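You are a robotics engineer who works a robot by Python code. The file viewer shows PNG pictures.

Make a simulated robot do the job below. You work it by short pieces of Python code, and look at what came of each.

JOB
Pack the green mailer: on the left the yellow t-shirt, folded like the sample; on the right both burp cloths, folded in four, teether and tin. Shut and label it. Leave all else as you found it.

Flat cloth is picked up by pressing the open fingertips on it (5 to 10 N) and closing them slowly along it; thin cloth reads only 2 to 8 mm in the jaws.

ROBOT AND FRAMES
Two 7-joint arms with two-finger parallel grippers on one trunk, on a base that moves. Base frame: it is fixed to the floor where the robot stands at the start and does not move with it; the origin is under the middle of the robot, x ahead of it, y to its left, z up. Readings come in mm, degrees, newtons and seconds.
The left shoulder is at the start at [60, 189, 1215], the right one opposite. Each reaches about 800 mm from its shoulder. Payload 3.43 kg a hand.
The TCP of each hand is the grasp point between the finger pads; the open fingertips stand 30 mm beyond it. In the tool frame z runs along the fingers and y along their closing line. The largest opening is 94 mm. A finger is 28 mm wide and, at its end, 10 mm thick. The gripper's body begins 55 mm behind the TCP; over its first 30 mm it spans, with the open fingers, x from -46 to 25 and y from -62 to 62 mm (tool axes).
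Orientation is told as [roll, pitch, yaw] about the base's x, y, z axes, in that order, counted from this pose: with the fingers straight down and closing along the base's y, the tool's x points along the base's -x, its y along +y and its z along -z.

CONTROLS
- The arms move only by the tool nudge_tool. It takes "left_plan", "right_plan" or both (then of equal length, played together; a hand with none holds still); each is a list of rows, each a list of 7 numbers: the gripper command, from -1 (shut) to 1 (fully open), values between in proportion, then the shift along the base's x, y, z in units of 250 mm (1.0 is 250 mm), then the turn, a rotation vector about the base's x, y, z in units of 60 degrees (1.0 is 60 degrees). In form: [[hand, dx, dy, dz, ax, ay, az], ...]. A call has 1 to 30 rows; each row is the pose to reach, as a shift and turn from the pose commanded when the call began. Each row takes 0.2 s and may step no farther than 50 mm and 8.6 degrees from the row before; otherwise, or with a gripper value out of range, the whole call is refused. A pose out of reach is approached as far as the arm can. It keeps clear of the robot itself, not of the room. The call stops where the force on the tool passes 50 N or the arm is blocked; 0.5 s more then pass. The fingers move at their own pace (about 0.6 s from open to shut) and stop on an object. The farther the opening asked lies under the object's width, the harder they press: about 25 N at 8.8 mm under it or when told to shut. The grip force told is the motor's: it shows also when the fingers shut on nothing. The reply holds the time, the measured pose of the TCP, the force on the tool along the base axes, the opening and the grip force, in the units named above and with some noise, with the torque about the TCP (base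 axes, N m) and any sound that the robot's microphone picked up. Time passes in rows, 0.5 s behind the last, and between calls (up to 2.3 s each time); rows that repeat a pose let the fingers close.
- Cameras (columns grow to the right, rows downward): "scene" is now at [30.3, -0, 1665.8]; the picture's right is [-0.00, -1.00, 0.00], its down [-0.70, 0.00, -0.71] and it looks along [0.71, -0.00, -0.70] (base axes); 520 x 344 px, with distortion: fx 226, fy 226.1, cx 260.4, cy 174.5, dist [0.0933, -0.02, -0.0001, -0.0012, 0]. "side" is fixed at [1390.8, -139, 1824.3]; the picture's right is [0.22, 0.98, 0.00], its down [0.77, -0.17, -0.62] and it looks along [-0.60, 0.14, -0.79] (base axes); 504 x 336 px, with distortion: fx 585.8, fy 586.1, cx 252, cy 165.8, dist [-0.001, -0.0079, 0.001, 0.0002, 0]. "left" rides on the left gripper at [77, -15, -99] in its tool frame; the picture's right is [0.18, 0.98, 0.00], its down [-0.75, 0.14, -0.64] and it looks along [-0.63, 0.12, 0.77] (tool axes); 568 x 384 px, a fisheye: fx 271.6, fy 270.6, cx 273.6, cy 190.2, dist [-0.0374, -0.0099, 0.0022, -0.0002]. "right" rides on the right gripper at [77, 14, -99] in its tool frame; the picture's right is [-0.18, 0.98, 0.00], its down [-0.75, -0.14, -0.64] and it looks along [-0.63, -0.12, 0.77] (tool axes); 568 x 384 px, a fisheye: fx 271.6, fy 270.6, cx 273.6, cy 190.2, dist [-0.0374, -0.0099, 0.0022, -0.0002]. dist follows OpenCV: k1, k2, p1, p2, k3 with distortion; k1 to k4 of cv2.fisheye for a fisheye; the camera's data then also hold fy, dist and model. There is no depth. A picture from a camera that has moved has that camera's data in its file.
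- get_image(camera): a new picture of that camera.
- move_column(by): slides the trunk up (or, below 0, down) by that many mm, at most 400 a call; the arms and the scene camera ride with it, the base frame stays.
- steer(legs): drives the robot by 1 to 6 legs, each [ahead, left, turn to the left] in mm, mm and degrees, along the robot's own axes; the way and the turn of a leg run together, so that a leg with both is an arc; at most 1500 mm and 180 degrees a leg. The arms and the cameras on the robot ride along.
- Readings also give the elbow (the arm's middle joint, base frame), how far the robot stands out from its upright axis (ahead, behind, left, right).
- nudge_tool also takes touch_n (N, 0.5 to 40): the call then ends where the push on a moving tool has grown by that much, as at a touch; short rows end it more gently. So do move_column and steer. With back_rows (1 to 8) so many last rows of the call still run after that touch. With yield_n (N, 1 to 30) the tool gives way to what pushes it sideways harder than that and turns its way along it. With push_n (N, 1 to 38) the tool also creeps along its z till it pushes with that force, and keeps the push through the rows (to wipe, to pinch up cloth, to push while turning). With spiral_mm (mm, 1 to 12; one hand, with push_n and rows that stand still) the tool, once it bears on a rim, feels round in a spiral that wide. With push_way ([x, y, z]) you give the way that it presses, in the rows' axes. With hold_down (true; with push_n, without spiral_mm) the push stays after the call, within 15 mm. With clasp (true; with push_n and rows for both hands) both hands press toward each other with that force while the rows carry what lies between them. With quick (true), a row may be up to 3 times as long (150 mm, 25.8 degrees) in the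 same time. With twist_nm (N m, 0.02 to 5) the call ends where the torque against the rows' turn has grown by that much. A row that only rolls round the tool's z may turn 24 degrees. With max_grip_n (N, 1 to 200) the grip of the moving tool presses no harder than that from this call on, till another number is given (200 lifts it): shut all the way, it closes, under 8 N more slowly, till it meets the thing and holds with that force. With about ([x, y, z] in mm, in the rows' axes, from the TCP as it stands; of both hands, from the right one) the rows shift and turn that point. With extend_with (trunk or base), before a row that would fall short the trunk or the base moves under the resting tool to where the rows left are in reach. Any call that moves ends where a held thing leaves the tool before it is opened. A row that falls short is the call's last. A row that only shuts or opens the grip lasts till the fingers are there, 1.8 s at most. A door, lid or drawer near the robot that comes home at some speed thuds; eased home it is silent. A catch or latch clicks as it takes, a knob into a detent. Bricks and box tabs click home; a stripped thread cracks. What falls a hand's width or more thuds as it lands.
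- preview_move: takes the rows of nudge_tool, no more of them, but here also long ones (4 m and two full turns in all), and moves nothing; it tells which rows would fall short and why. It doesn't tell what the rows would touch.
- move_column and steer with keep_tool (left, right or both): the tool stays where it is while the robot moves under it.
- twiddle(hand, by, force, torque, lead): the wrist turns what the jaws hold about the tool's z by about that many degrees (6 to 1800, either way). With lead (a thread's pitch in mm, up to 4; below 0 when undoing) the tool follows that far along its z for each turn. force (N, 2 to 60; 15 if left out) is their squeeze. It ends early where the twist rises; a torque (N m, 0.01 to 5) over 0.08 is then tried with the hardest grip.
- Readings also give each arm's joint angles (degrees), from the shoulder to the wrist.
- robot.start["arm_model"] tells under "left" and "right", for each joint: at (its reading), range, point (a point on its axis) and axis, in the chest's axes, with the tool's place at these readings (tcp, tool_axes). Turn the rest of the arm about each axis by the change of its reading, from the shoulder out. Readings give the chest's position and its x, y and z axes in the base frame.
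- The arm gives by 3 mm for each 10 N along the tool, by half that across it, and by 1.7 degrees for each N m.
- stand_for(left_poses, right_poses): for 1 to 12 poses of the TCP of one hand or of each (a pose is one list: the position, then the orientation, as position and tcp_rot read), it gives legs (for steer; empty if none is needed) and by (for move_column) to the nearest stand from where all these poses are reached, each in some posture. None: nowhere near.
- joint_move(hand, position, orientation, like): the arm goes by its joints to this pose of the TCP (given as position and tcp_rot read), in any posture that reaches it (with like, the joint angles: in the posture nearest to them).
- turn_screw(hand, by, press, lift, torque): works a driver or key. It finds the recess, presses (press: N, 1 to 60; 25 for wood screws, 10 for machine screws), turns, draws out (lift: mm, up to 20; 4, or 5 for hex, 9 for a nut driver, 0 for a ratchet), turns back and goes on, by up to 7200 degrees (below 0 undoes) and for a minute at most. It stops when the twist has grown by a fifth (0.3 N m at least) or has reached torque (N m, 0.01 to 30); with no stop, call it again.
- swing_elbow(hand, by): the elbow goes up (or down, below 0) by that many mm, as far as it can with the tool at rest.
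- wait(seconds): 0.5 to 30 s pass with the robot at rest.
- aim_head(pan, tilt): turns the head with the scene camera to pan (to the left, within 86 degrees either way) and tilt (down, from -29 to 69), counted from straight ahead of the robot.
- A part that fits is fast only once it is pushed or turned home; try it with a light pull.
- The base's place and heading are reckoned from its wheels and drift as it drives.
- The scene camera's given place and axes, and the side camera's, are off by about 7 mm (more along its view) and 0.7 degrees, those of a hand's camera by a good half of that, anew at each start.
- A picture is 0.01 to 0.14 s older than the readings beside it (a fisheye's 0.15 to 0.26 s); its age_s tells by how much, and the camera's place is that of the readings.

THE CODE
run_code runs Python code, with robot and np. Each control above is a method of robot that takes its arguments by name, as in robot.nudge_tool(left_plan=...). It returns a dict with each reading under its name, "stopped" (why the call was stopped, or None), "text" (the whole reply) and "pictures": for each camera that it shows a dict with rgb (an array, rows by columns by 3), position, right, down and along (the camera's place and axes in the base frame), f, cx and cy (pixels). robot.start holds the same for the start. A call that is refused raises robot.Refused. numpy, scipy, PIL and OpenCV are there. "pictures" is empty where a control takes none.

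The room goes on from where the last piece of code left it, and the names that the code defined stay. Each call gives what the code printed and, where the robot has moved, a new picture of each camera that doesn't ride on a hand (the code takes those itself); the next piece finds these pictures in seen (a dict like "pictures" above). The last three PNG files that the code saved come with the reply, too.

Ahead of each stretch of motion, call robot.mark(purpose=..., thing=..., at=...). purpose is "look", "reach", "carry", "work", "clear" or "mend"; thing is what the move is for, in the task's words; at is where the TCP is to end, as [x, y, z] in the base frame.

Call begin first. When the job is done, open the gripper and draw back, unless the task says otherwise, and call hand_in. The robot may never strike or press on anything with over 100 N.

Request:
begin()

```text
The code runs in /workdir/runs/start0.
clock: 0.0
left_position: [446.0, 145.2, 974.0]
left_tcp_rot: [-0.1, 0.2, 0.2]
left_force: [0.0, 0.0, 0.0]
left_torque: [0.0, 0.0, 0.0]
left_grip_width: 94.0
left_grip_force: 0.1
left_joint angles: [-6.4, 32.3, 24.5, 97.0, 0.2, 26.3, 6.5]
left_elbow: [295.0, 161.9, 1408.1]
right_position: [317.2, -154.9, 934.5]
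right_tcp_rot: [0.0, -0.2, -0.2]
right_force: [0.0, 0.0, 0.0]
right_torque: [0.0, 0.0, 0.0]
right_grip_width: 94.0
right_grip_force: 0.1
right_joint angles: [-7.6, 24.3, 35.3, 119.9, 0.2, 0.2, 7.6]
right_elbow: [278.1, -160.1, 1410.1]
trunk travel left (down, up): [-787.0, 203.0]
robot x, y, heading: [-0.6, -1.0, -0.2]
stands out: [490.0, 230.0, 260.0, 260.0]
chest position: [2.2, -0.2, 1215.0]
chest axes: [[1.0, 0.0, -0.0017], [0.0, 1.0, 0.0], [0.0017, 0.0, 1.0]]
head pan, tilt: [0.0, 44.6]
at 0 s; pictures: scene, side
```

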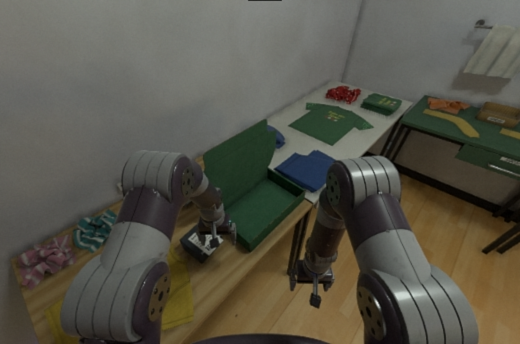

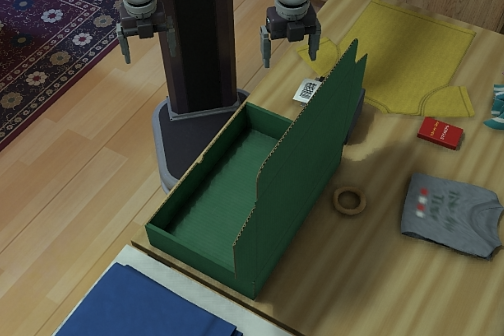

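```python
import numpy as np, cv2
from PIL import Image
print(robot.start.keys())
print(robot.start['text'])
for k,v in robot.start['pictures'].items():
    print(k, {a:(b if a!='rgb' else b.shape) for a,b in v.items()})
def save(pic,name,s=3,box=None):
    im=pic['rgb'] if isinstance(pic,dict) else pic
    if box: im=im[box[1]:box[3],box[0]:box[2]]
    im=cv2.resize(im,None,fx=s,fy=s,interpolation=cv2.INTER_CUBIC)
    Image.fromarray(im).save(name)
save(robot.start['pictures']['scene'],'scene.png')
save(robot.start['pictures']['side'],'side.png')
print(robot.start['arm_model'])
```

```text
dict_keys(['stopped', 'text', 'clock', 'left_position', 'left_tcp_rot', 'left_force', 'left_torque', 'left_grip_width', 'left_grip_force', 'left_joint angles', 'left_elbow', 'right_position', 'right_tcp_rot', 'right_force', 'right_torque', 'right_grip_width', 'right_grip_force', 'right_joint angles', 'right_elbow', 'trunk travel left (down, up)', 'robot x, y, heading', 'stands out', 'chest position', 'chest axes', 'head pan, tilt', 'pictures', 'arm_model'])
clock: 0.0
left_position: [446.0, 145.2, 974.0]
left_tcp_rot: [-0.1, 0.2, 0.2]
left_force: [0.0, 0.0, 0.0]
left_torque: [0.0, 0.0, 0.0]
left_grip_width: 94.0
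left_grip_force: 0.1
left_joint angles: [-6.4, 32.3, 24.5, 97.0, 0.2, 26.3, 6.5]
left_elbow: [295.0, 161.9, 1408.1]
right_position: [317.2, -154.9, 934.5]
right_tcp_rot: [0.0, -0.2, -0.2]
right_force: [0.0, 0.0, 0.0]
right_torque: [0.0, 0.0, 0.0]
right_grip_width: 94.0
right_grip_force: 0.1
right_joint angles: [-7.6, 24.3, 35.3, 119.9, 0.2, 0.2, 7.6]
right_elbow: [278.1, -160.1, 1410.1]
trunk travel left (down, up): [-787.0, 203.0]
robot x, y, heading: [-0.6, -1.0, -0.2]
stands out: [490.0, 230.0, 260.0, 260.0]
chest position: [2.2, -0.2, 1215.0]
chest axes: [[1.0, 0.0, -0.0017], [0.0, 1.0, 0.0], [0.0017, 0.0, 1.0]]
head pan, tilt: [0.0, 44.6]
scene {'position': array([  30.3,   -0. , 1665.8]), 'right': array([-9.e-04, -1.e+00,  0.e+00]), 'down': array([-7.028e-01,  6.000e-04, -7.114e-01]), 'along': array([ 7.114e-01, -6.000e-04, -7.028e-01]), 'f': 226.0, 'cx': 260.4, 'cy': 174.5, 'fy': 226.1, 'dist': array([ 0.0933, -0.02  , -0.0001, -0.0012,  0.    ]), 'model': 'radial', 'age_s': 0.135, 'rgb': (344, 520, 3)}
right {'position': array([ 239.8, -140.3, 1033.3]), 'right': array([1.881e-01, 9.822e-01, 9.000e-04]), 'down': array([ 0.7506, -0.1444,  0.6449]), 'along': array([ 0.6335, -0.1206, -0.7643]), 'f': 271.6, 'cx': 273.6, 'cy': 190.2, 'fy': 270.6, 'dist': array([-0.0374, -0.0099,  0.0022, -0.0002]), 'model': 'fisheye', 'age_s': 0.196, 'rgb': (384, 568, 3)}
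left {'position': array([ 368.6,  131.8, 1073.1]), 'right': array([-1.872e-01,  9.823e-01, -8.000e-04]), 'down': array([0.7547, 0.1444, 0.64  ]), 'along': array([ 0.6287,  0.1191, -0.7684]), 'f': 271.6, 'cx': 273.6, 'cy': 190.2, 'fy': 270.6, 'dist': array([-0.0374, -0.0099,  0.0022, -0.0002]), 'model': 'fisheye', 'age_s': 0.226, 'rgb': (384, 568, 3)}
side {'position': array([1390.8, -139. , 1824.3]), 'right': array([0.2203, 0.9754, 0.    ]), 'down': array([ 0.7685, -0.1735, -0.6159]), 'along': array([-0.6008,  0.1357, -0.7878]), 'f': 585.8, 'cx': 252.0, 'cy': 165.8, 'fy': 586.1, 'dist': array([-0.001 , -0.0079,  0.001 ,  0.0002,  0.    ]), 'model': 'radial', 'age_s': 0.103, 'rgb': (336, 504, 3)}
{'left': {'at': [-6.42, 32.3, 24.5, 97.03, 0.16, 26.25, 6.49], 'range': [[-129.0, 129.0], [-18.0, 155.0], [-26.0, 95.0], [2.0, 147.0], [-164.0, 164.0], [-115.0, 55.0], [-172.0, 172.0]], 'point': [[58.1, 188.8, -99.5], [58.0, 188.8, 0.5], [142.0, 179.3, 134.8], [292.8, 162.4, 193.0], [361.8, 154.6, 130.8], [442.7, 145.5, -34.2], [442.7, 145.4, -104.2]], 'axis': [[-0.0017, 0.0, 1.0], [0.1119, 0.9937, 0.0002], [0.1119, 0.9937, 0.0002], [0.1119, 0.9937, 0.0002], [-0.4398, 0.0494, 0.8967], [0.1094, 0.994, -0.001], [-0.0002, 0.0011, 1.0]], 'slides': [False, False, False, False, False, False, False], 'tcp': [442.7, 145.3, -239.2], 'tool_axes': [[-1.0, -0.0037, -0.0002], [-0.0037, 1.0, -0.0011], [0.0002, -0.0011, -1.0]]}, 'right': {'at': [-7.58, 24.35, 35.31, 119.86, 0.21, 0.21, 7.57], 'range': [[-129.0, 129.0], [-18.0, 155.0], [-26.0, 95.0], [2.0, 147.0], [-164.0, 164.0], [-115.0, 55.0], [-172.0, 172.0]], 'point': [[58.1, -188.8, -99.5], [58.0, -188.8, 0.5], [122.6, -180.2, 145.3], [275.7, -159.8, 195.8], [311.0, -155.2, 109.6], [312.8, -154.9, -74.3], [313.3, -154.9, -144.3]], 'axis':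 [[0.0017, 0.0, -1.0], [-0.1318, 0.9913, -0.0002], [-0.1318, 0.9913, -0.0002], [-0.1318, 0.9913, -0.0002], [0.0102, 0.0011, -0.9999], [-0.1282, 0.9917, -0.0002], [0.0065, 0.0006, -1.0]], 'slides': [False, False, False, False, False, False, False], 'tcp': [314.2, -154.8, -279.3], 'tool_axes': [[-1.0, 0.0035, -0.0065], [0.0035, 1.0, 0.0007], [0.0065, 0.0006, -1.0]]}}
at 0 s; pictures: scene.png, side.png
```

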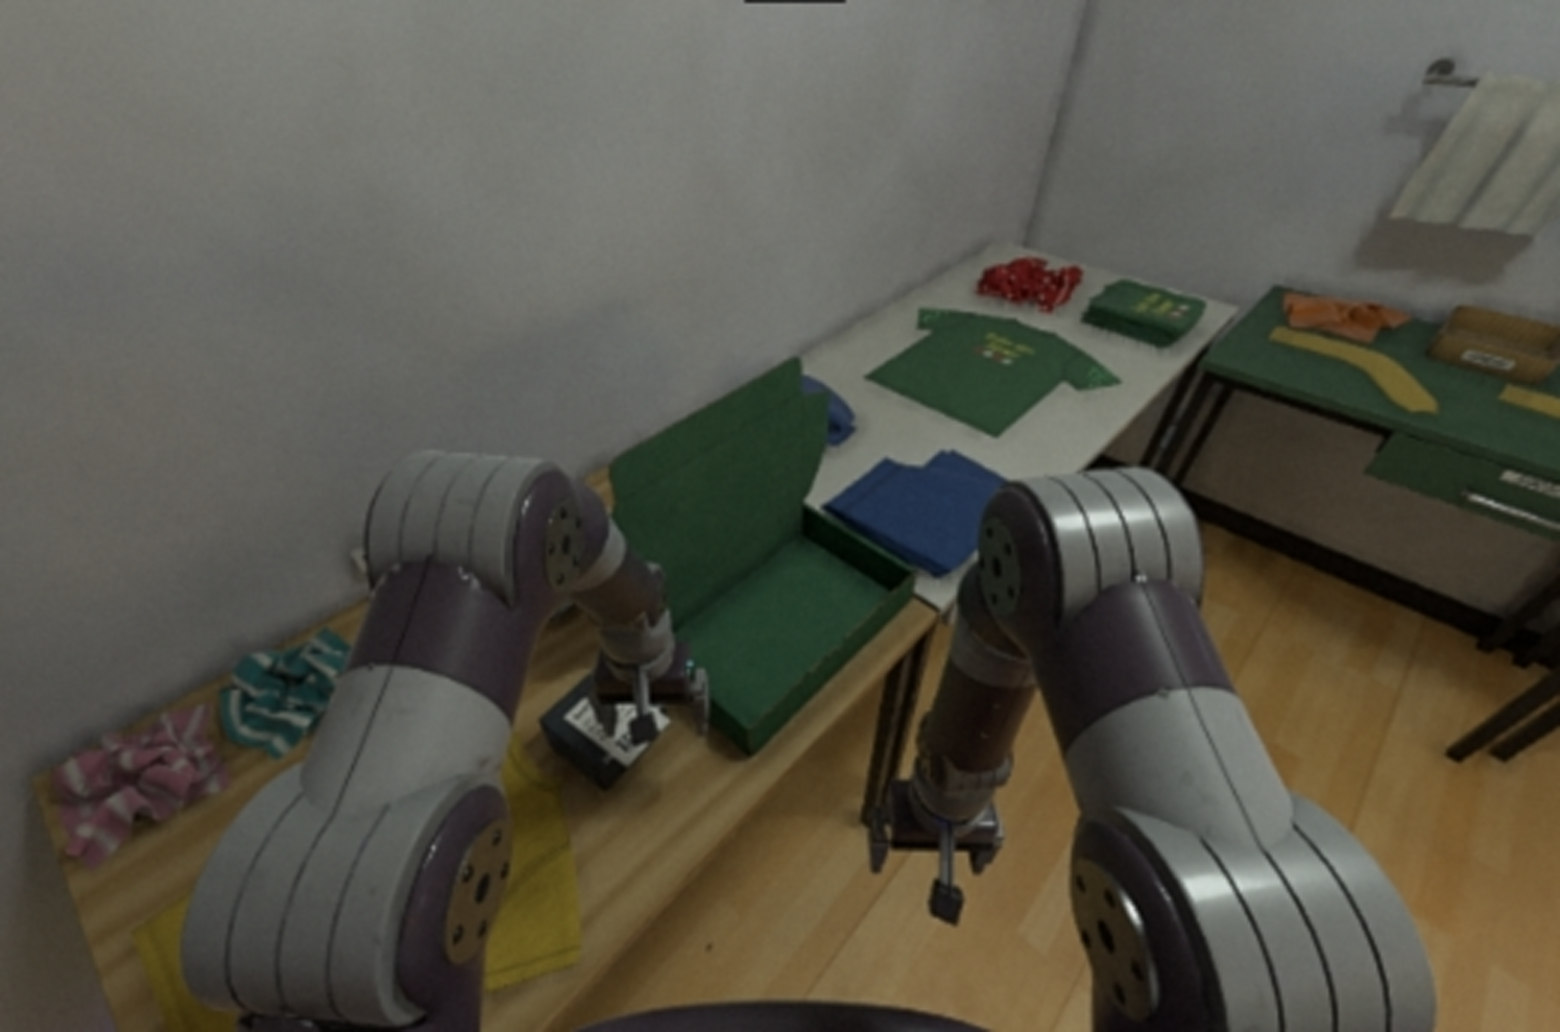

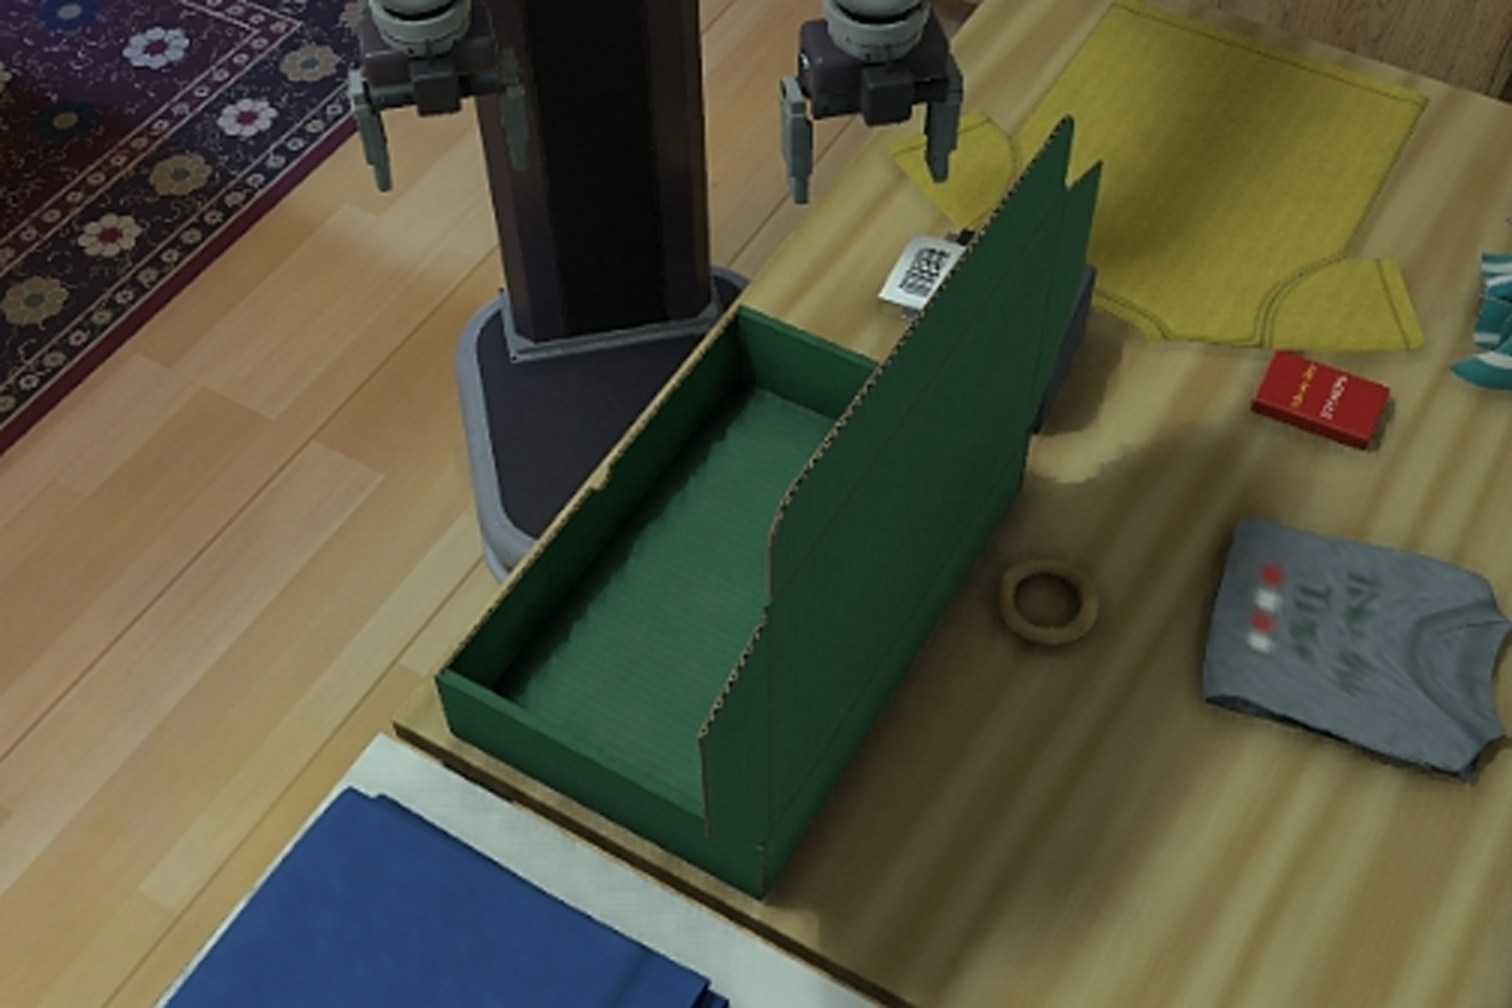

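```python
P0={}
for c in ['left','right','scene','side']:
    r=robot.get_image(camera=c)
    P0[c]=r['pictures'][c]
print(r.keys())
save(P0['left'],'left.png',2.5); save(P0['right'],'right.png',2.5)
```

```text
dict_keys(['stopped', 'text', 'taken', 'pictures'])
at 0 s; pictures: left.png, right.png
```

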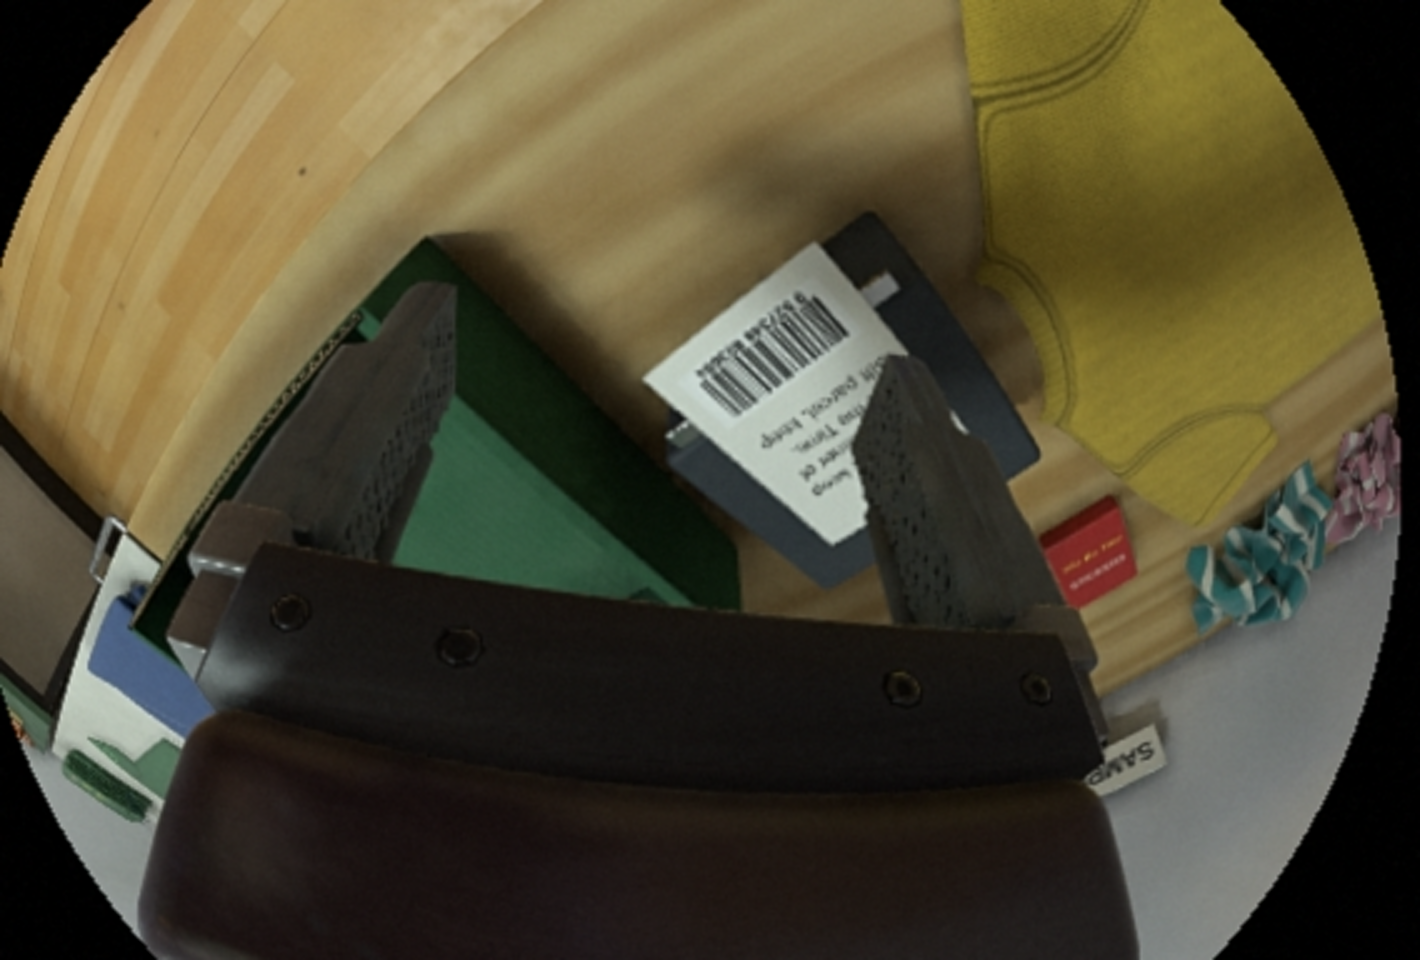

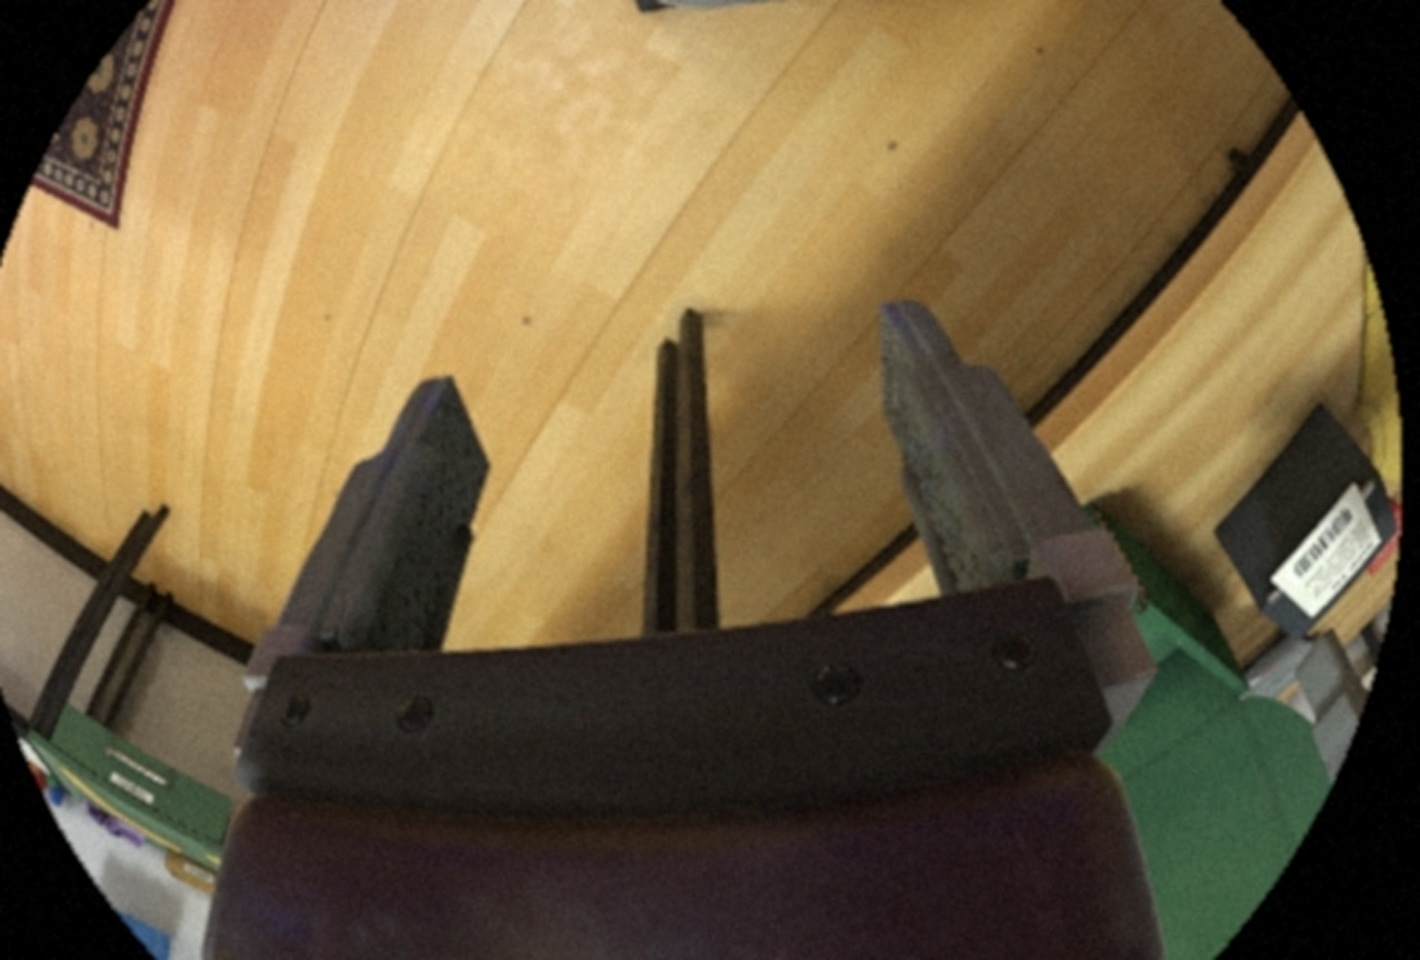

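```python
from scipy.spatial.transform import Rotation as Rot
def KD(p):
    K=np.array([[p['f'],0,p['cx']],[0,p.get('fy',p['f']),p['cy']],[0,0,1.]])
    return K,np.array(p['dist'],float)
def Rc(p):
    R=np.array([p['right'],p['down'],p['along']],float)
    u,s,vt=np.linalg.svd(R); return u@vt
def ray(p,uv):
    K,D=KD(p); uv=np.array(uv,float).reshape(-1,1,2)
    if p['model']=='fisheye':
        x=(uv[:,0,0]-K[0,2])/K[0,0]; y=(uv[:,0,1]-K[1,2])/K[1,1]
        rd=np.hypot(x,y); th=rd.copy()
        for i in range(20):
            t2=th*th; f=th*(1+D[0]*t2+D[1]*t2**2+D[2]*t2**3+D[3]*t2**4)-rd
            df=1+3*D[0]*t2+5*D[1]*t2**2+7*D[2]*t2**3+9*D[3]*t2**4
            th-=f/df
        s=np.sin(th)/np.maximum(rd,1e-9)
        d=np.stack([x*s,y*s,np.cos(th)],1)
    else:
        n=cv2.undistortPointsIter(uv,K,D,None,None,(3,50,1e-9)).reshape(-1,2)
        d=np.c_[n,np.ones(len(n))]
    d=d@Rc(p); d/=np.linalg.norm(d,axis=1)[:,None]
    return d
def proj(p,X):
    K,D=KD(p); X=np.array(X,float).reshape(-1,3)
    c=(X-p['position'])@Rc(p).T
    if p['model']=='fisheye':
        r=np.hypot(c[:,0],c[:,1]); th=np.arctan2(r,c[:,2]); t2=th*th
        rd=th*(1+D[0]*t2+D[1]*t2**2+D[2]*t2**3+D[3]*t2**4)
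        s=rd/np.maximum(r,1e-9)
        uv=np.c_[K[0,0]*c[:,0]*s+K[0,2],K[1,1]*c[:,1]*s+K[1,2]]
        uv[th>1.45]=-1000
    else:
        z=np.maximum(c[:,2],1e-6); x=c[:,0]/z; y=c[:,1]/z; r2=x*x+y*y
        k=1+D[0]*r2+D[1]*r2**2+D[4]*r2**3
        xd=x*k+2*D[2]*x*y+D[3]*(r2+2*x*x); yd=y*k+D[2]*(r2+2*y*y)+2*D[3]*x*y
        uv=np.c_[K[0,0]*xd+K[0,2],K[1,1]*yd+K[1,2]]
        uv[(c[:,2]<=1)|(r2>3.2)]=-1000
    return uv
def onz(p,uv,z):
    d=ray(p,uv); t=(z-p['position'][2])/d[:,2]
    return np.array(p['position'])+d*t[:,None]
def tri(obs):
    A=np.zeros((3,3)); b=np.zeros(3)
    for p,uv in obs:
        d=ray(p,uv)[0]; M=np.eye(3)-np.outer(d,d); A+=M; b+=M@p['position']
    X=np.linalg.solve(A,b)
    res=[np.linalg.norm(np.cross(X-p['position'],ray(p,uv)[0])) for p,uv in obs]
    return X.round(1),np.round(res,1)
def u(x,y,s): return [(x+.5)/s-.5,(y+.5)/s-.5]
sc,sd,lf,rt=P0['scene'],P0['side'],P0['left'],P0['right']
print('box front-left top',tri([(sc,u(748,728,3)),(sd,u(741,305,3))]))
print('box front-right top',tri([(sc,u(914,571,3)),(sd,u(437,675,3))]))
print('table corner',tri([(sc,u(940,612,3)),(sd,u(394,724,3))]))
print('blue',tri([(sc,u(940,576,3)),(sd,u(349,788,3))]))
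print('tin corner',tri([(lf,u(1115,497,2.5)),(sd,u(1277,351,3))]))
print('sleeve corner',tri([(lf,u(1200,525,2.5)),(sd,u(1423,347,3))]))
print('sleeve corner2',tri([(lf,u(1278,435,2.5)),(sd,u(1397,259,3))]))
print('near sleeve corner',tri([(sc,u(580,960,3)),(sd,u(889,152,3))]))
print('label corner',tri([(lf,u(643,378,2.5)),(sd,u(879,295,3)),(rt,u(1272,577,2.5))]))
print('label corner',tri([(lf,u(817,242,2.5)),(sd,u(914,236,3)),(rt,u(1356,484,2.5))]))
print('lid top right',tri([(sc,u(800,358,3)),(sd,u(778,510,3))]))
print('lid ear right',tri([(sc,u(828,393,3)),(sd,u(702,735,3))]))
```

```text
box front-left top (array([472.6,  49.6, 862.4]), array([6.2, 6.2]))
box front-right top (array([ 746.7, -208.3,  854.1]), array([1.6, 1.6]))
table corner (array([ 726.4, -252.7,  775.7]), array([7.2, 7.2]))
blue (array([ 785.5, -271.7,  797.9]), array([5.1, 5.1]))
tin corner (array([560.6, 463.6, 797.5]), array([8.7, 8.7]))
sleeve corner (array([575.4, 585.9, 789.7]), array([7.1, 7.1]))
sleeve corner2 (array([478.2, 610.8, 789.7]), array([6.3, 6.3]))
near sleeve corner (array([245.6, 230.2, 785.3]), array([9.4, 9.4]))
label corner (array([499.4, 145.8, 873.6]), array([ 8.7, 11.2,  8.1]))
label corner (array([439.5, 192.2, 872.1]), array([9.9, 8.8, 7.1]))
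lid top right (array([ 887.8,  -20.6, 1152.8]), array([5.6, 5.6]))
lid ear right (array([ 945.2,  -70.1, 1055.5]), array([3.4, 3.4]))
at 0 s; pictures: none, as the robot has not moved
```

```python
TH=np.radians(46.7)
def setframe(th):
    global TH,EA,EL,RT
    TH=th; EA=np.array([np.cos(TH),np.sin(TH),0]); EL=np.array([-np.sin(TH),np.cos(TH),0]); RT=np.array([EA,EL,[0,0,1]]).T
setframe(TH)
# table frame: a (away from front edge), l (to the left), z
def T2B(p): return np.array(p,float)@RT.T
def B2T(p): return np.array(p,float)@RT
def ortho(p,z,a0,a1,l0,l1,s=1.0,grid=50,name=None,gridon=True):
    W=int((l1-l0)*s); H=int((a1-a0)*s)
    ll=l1-(np.arange(W)+.5)/s; aa=a1-(np.arange(H)+.5)/s
    L,A=np.meshgrid(ll,aa)
    X=T2B(np.stack([A.ravel(),L.ravel(),np.full(A.size,z)],1))
    uv=proj(p,X).astype(np.float32).reshape(H,W,2)
    im=cv2.remap(p['rgb'],uv[...,0],uv[...,1],cv2.INTER_CUBIC)
    im=np.ascontiguousarray(im)
    if gridon:
        ov=im.copy()
        for a in np.arange(np.ceil(a0/grid)*grid,a1+1,grid):
            y=int((a1-a)*s); cv2.line(ov,(0,y),(W,y),(255,255,255),1)
        for l in np.arange(np.ceil(l0/grid)*grid,l1+1,grid):
            x=int((l1-l)*s); cv2.line(ov,(x,0),(x,H),(255,255,255),1)
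        im=cv2.addWeighted(im,0.78,ov,0.22,0)
        for a in np.arange(np.ceil(a0/grid)*grid,a1+1,grid):
            y=int((a1-a)*s); cv2.putText(im,str(int(a)),(2,y-2),0,0.4,(0,255,255),1)
        for l in np.arange(np.ceil(l0/grid)*grid,l1+1,grid):
            x=int((l1-l)*s); cv2.putText(im,str(int(l)),(x+2,12),0,0.4,(0,255,255),1)
    if name: Image.fromarray(im).save(name)
    return im
ortho(sd,787,200,1200,-850,650,1.0,name='o1.png')
ortho(sc,787,200,1200,-850,650,1.0,name='o2.png')
ortho(lf,787,200,1200,-850,650,1.0,name='o3.png');
```

```text
at 0 s; pictures: o1.png, o2.png, o3.png
```

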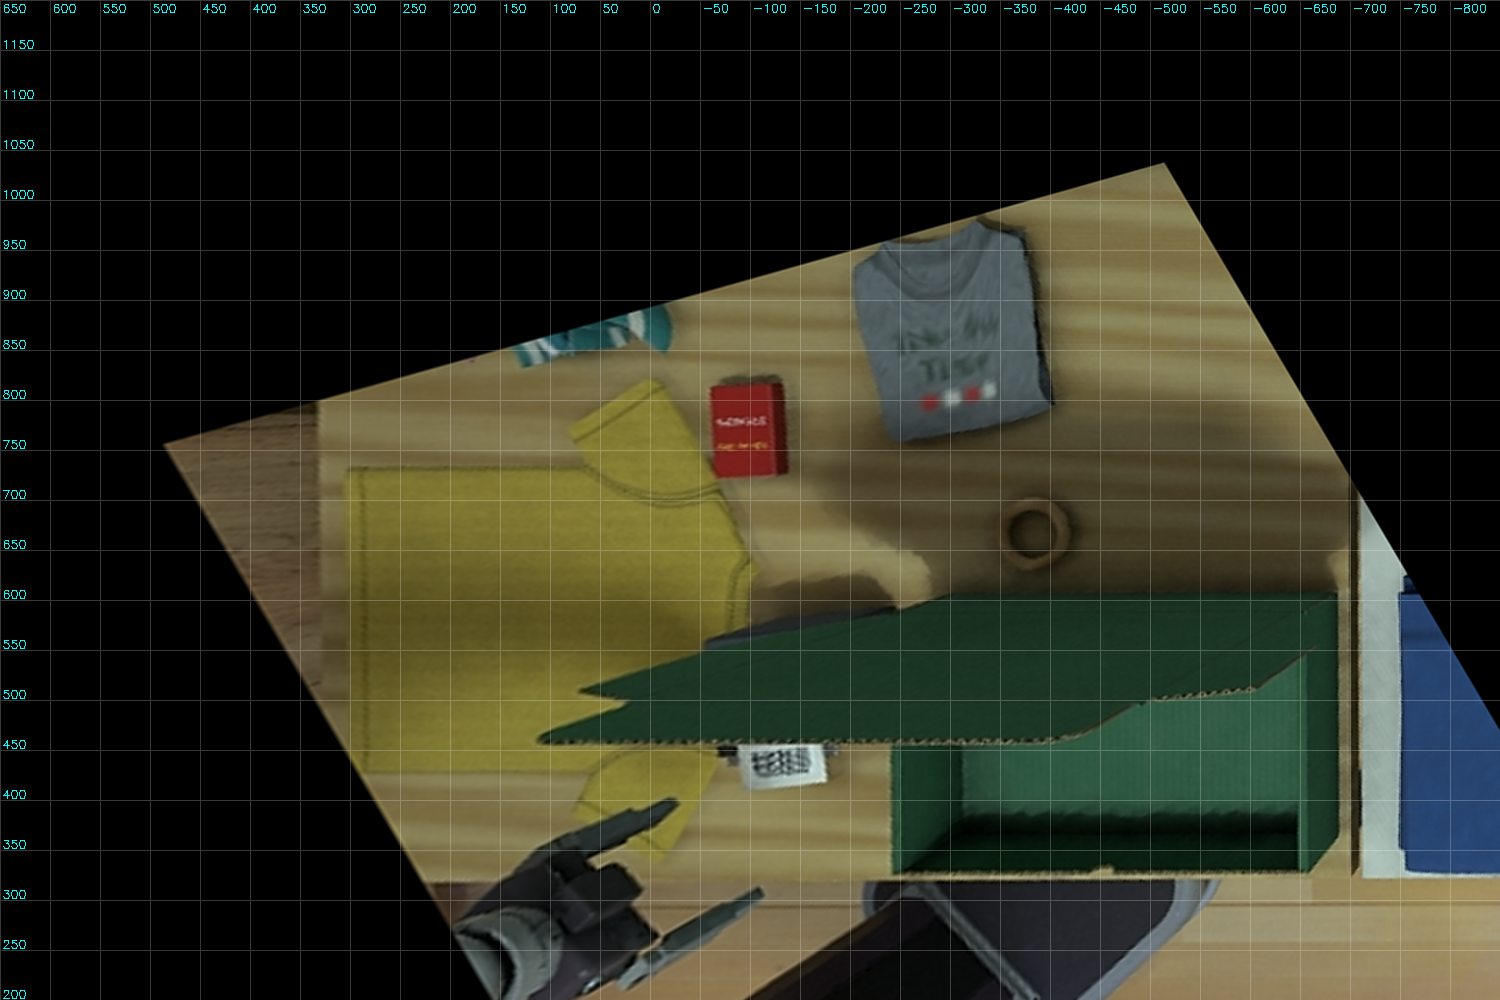

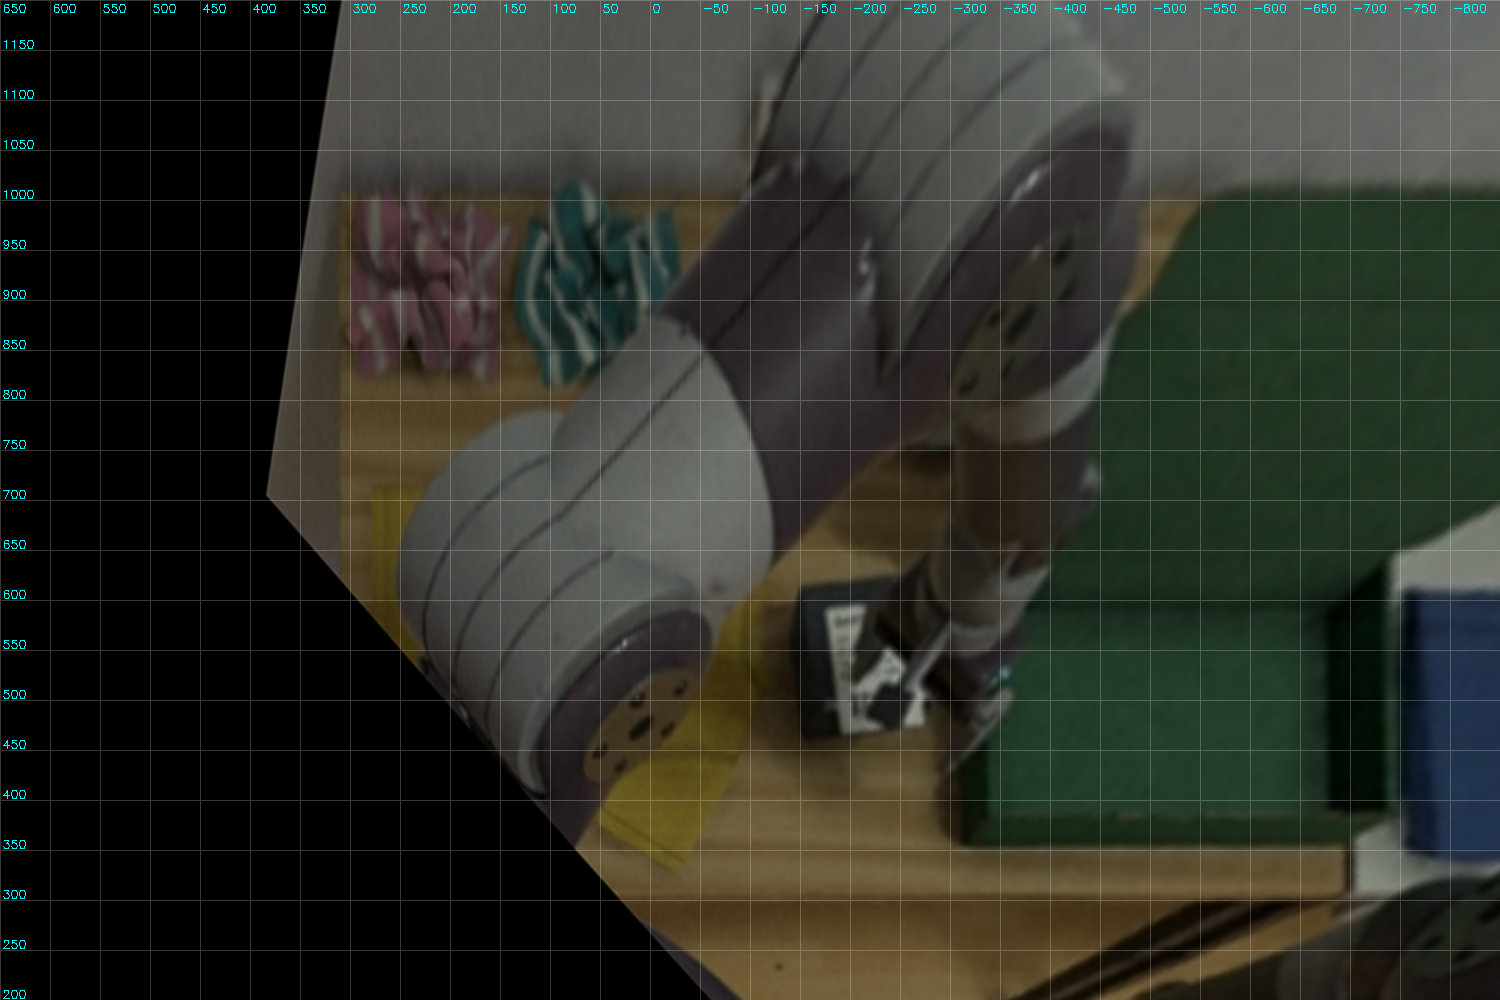

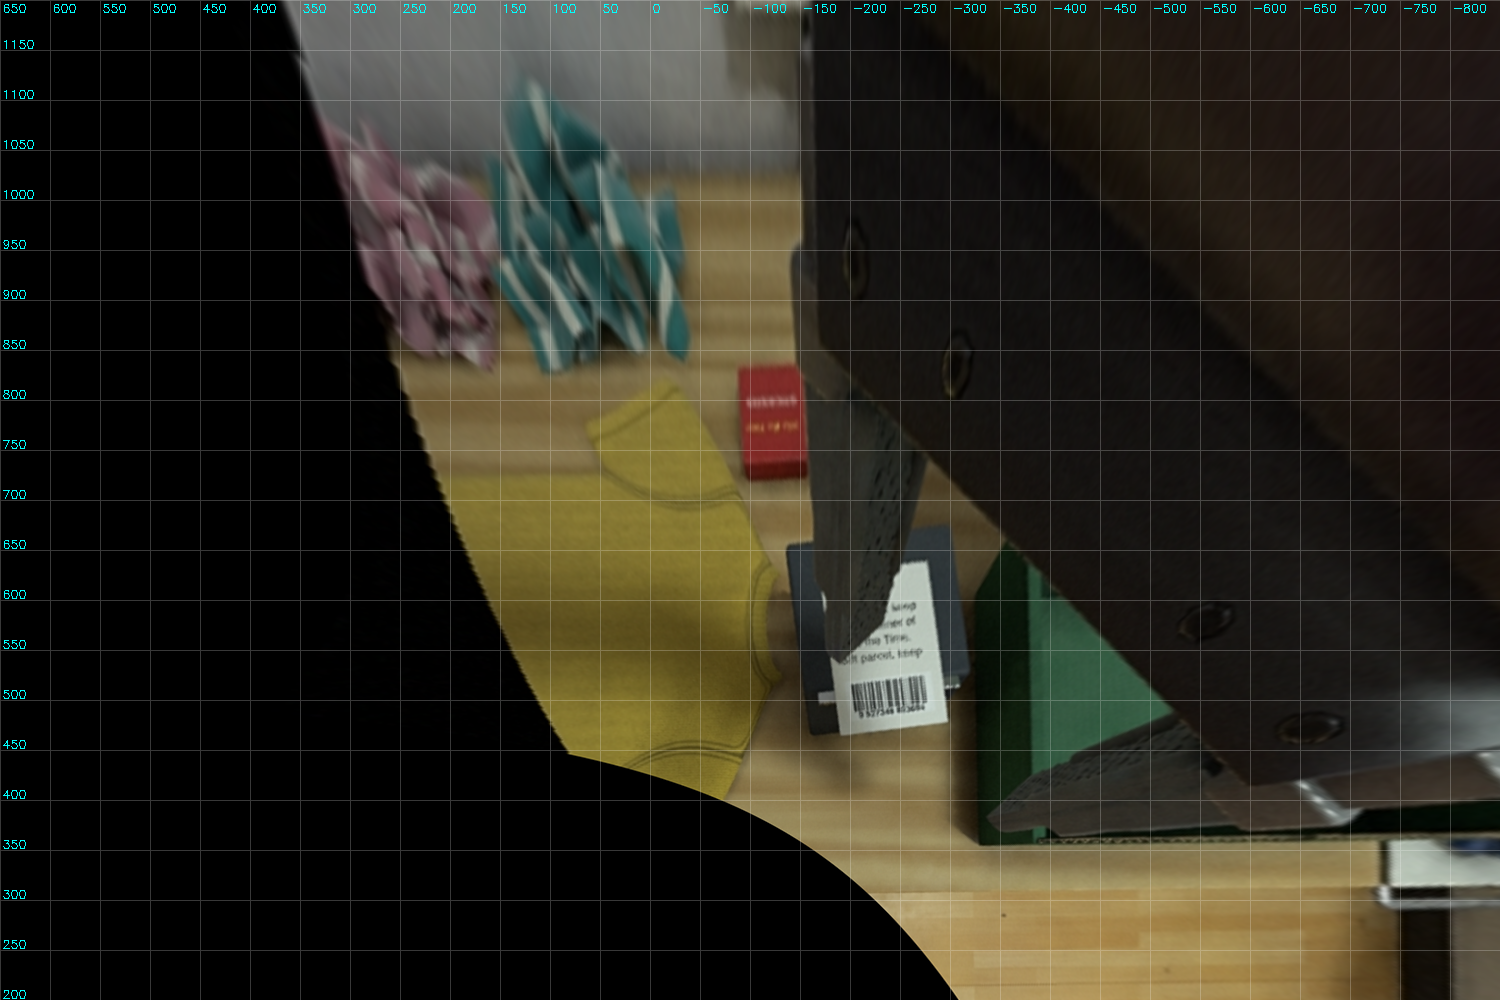

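```python
import datetime,time
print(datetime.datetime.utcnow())
AM=robot.start['arm_model']
def fk(h,q,full=False):
    m=AM[h]; R=np.eye(3); t=np.zeros(3); pts=[]; axs=[]
    for i in range(7):
        p=np.array(m['point'][i]); ax=np.array(m['axis'][i]); ax=ax/np.linalg.norm(ax)
        pts.append(R@p+t); axs.append(R@ax)
        Ri=Rot.from_rotvec(ax*np.radians(q[i]-m['at'][i])).as_matrix()
        t=R@(p-Ri@p)+t; R=R@Ri
    tcp=R@np.array(m['tcp'])+t; Rt=R@np.array(m['tool_axes']).T
    return (tcp,Rt,np.array(pts),np.array(axs)) if full else (tcp,Rt)
def ik(h,p,Rd,q0=None,it=80):
    m=AM[h]; lo,hi=np.array(m['range']).T; q=np.array(m['at'] if q0 is None else q0,float)
    for k in range(it):
        t,R,pts,axs=fk(h,q,True)
        e=np.r_[p-t,Rot.from_matrix(Rd@R.T).as_rotvec()*250]
        if np.linalg.norm(e)<0.5: break
        J=np.r_[np.cross(axs,t-pts).T,axs.T*250]
        act=np.ones(7,bool)
        for _ in range(3):
            Ja=J*act; dq=np.degrees(Ja.T@np.linalg.solve(Ja@Ja.T+300*np.eye(6),e))
            bad=((q<=lo+2.01)&(dq<0))|((q>=hi-2.01)&(dq>0))
            if not (bad&act).any(): break
            act&=~bad
        dq*=min(1,15/max(1e-9,np.abs(dq).max())); q=np.clip(q+dq,lo+2,hi-2)
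    return q,np.linalg.norm(e)
R0=np.diag([-1.,1,-1])
def Rtool(yaw=0,pitch=0,roll=0): return Rot.from_euler('xyz',[roll,pitch,yaw],degrees=True).as_matrix()@R0
for dz in [-400,-300,-200]:
  for pit in [0,-20,-40,30]:
    ok=[x for x in range(100,900,20) if ik('left',np.array([x,189,dz]),Rtool(0,pit))[1]<2]
    ok2=[x for x in range(100,900,20) if ik('left',np.array([x,189,dz]),Rot.from_euler('y',pit,degrees=True).as_matrix()@Rtool(-90))[1]<2]
    print(dz,pit,(min(ok),max(ok)) if ok else None,(min(ok2),max(ok2)) if ok2 else None)
def avgpic(c,n=6):
    ps=[robot.get_image(camera=c)['pictures'][c] for i in range(n)]
    p=dict(ps[-1]); p['rgb']=np.mean([q['rgb'].astype(float) for q in ps],0).round().astype(np.uint8); return p
def gam(im,g=0.7): return (255*(im/255.)**g).astype(np.uint8)
sdA=avgpic('side'); scA=avgpic('scene')
save(gam(sdA['rgb']),'a.png',8,(385,155,504,275))
save(gam(sdA['rgb']),'b.png',4.5,(130,25,385,310))
save(gam(scA['rgb']),'c.png',8,(190,110,320,260))
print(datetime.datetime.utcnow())
```

```text
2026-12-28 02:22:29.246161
-400 0 (100, 600) (100, 600)
-400 -20 (100, 680) (100, 680)
-400 -40 (100, 720) (620, 720)
-400 30 (100, 400) (100, 400)
-300 0 (100, 600) (100, 600)
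-300 -20 (100, 700) (120, 700)
-300 -40 (140, 760) (580, 760)
-300 30 (100, 380) (100, 380)
-200 0 (180, 580) (180, 580)
-200 -20 (240, 700) (280, 700)
-200 -40 (260, 780) (520, 780)
-200 30 (100, 320) (100, 320)
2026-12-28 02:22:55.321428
at 0 s; pictures: a.png, b.png, c.png
```

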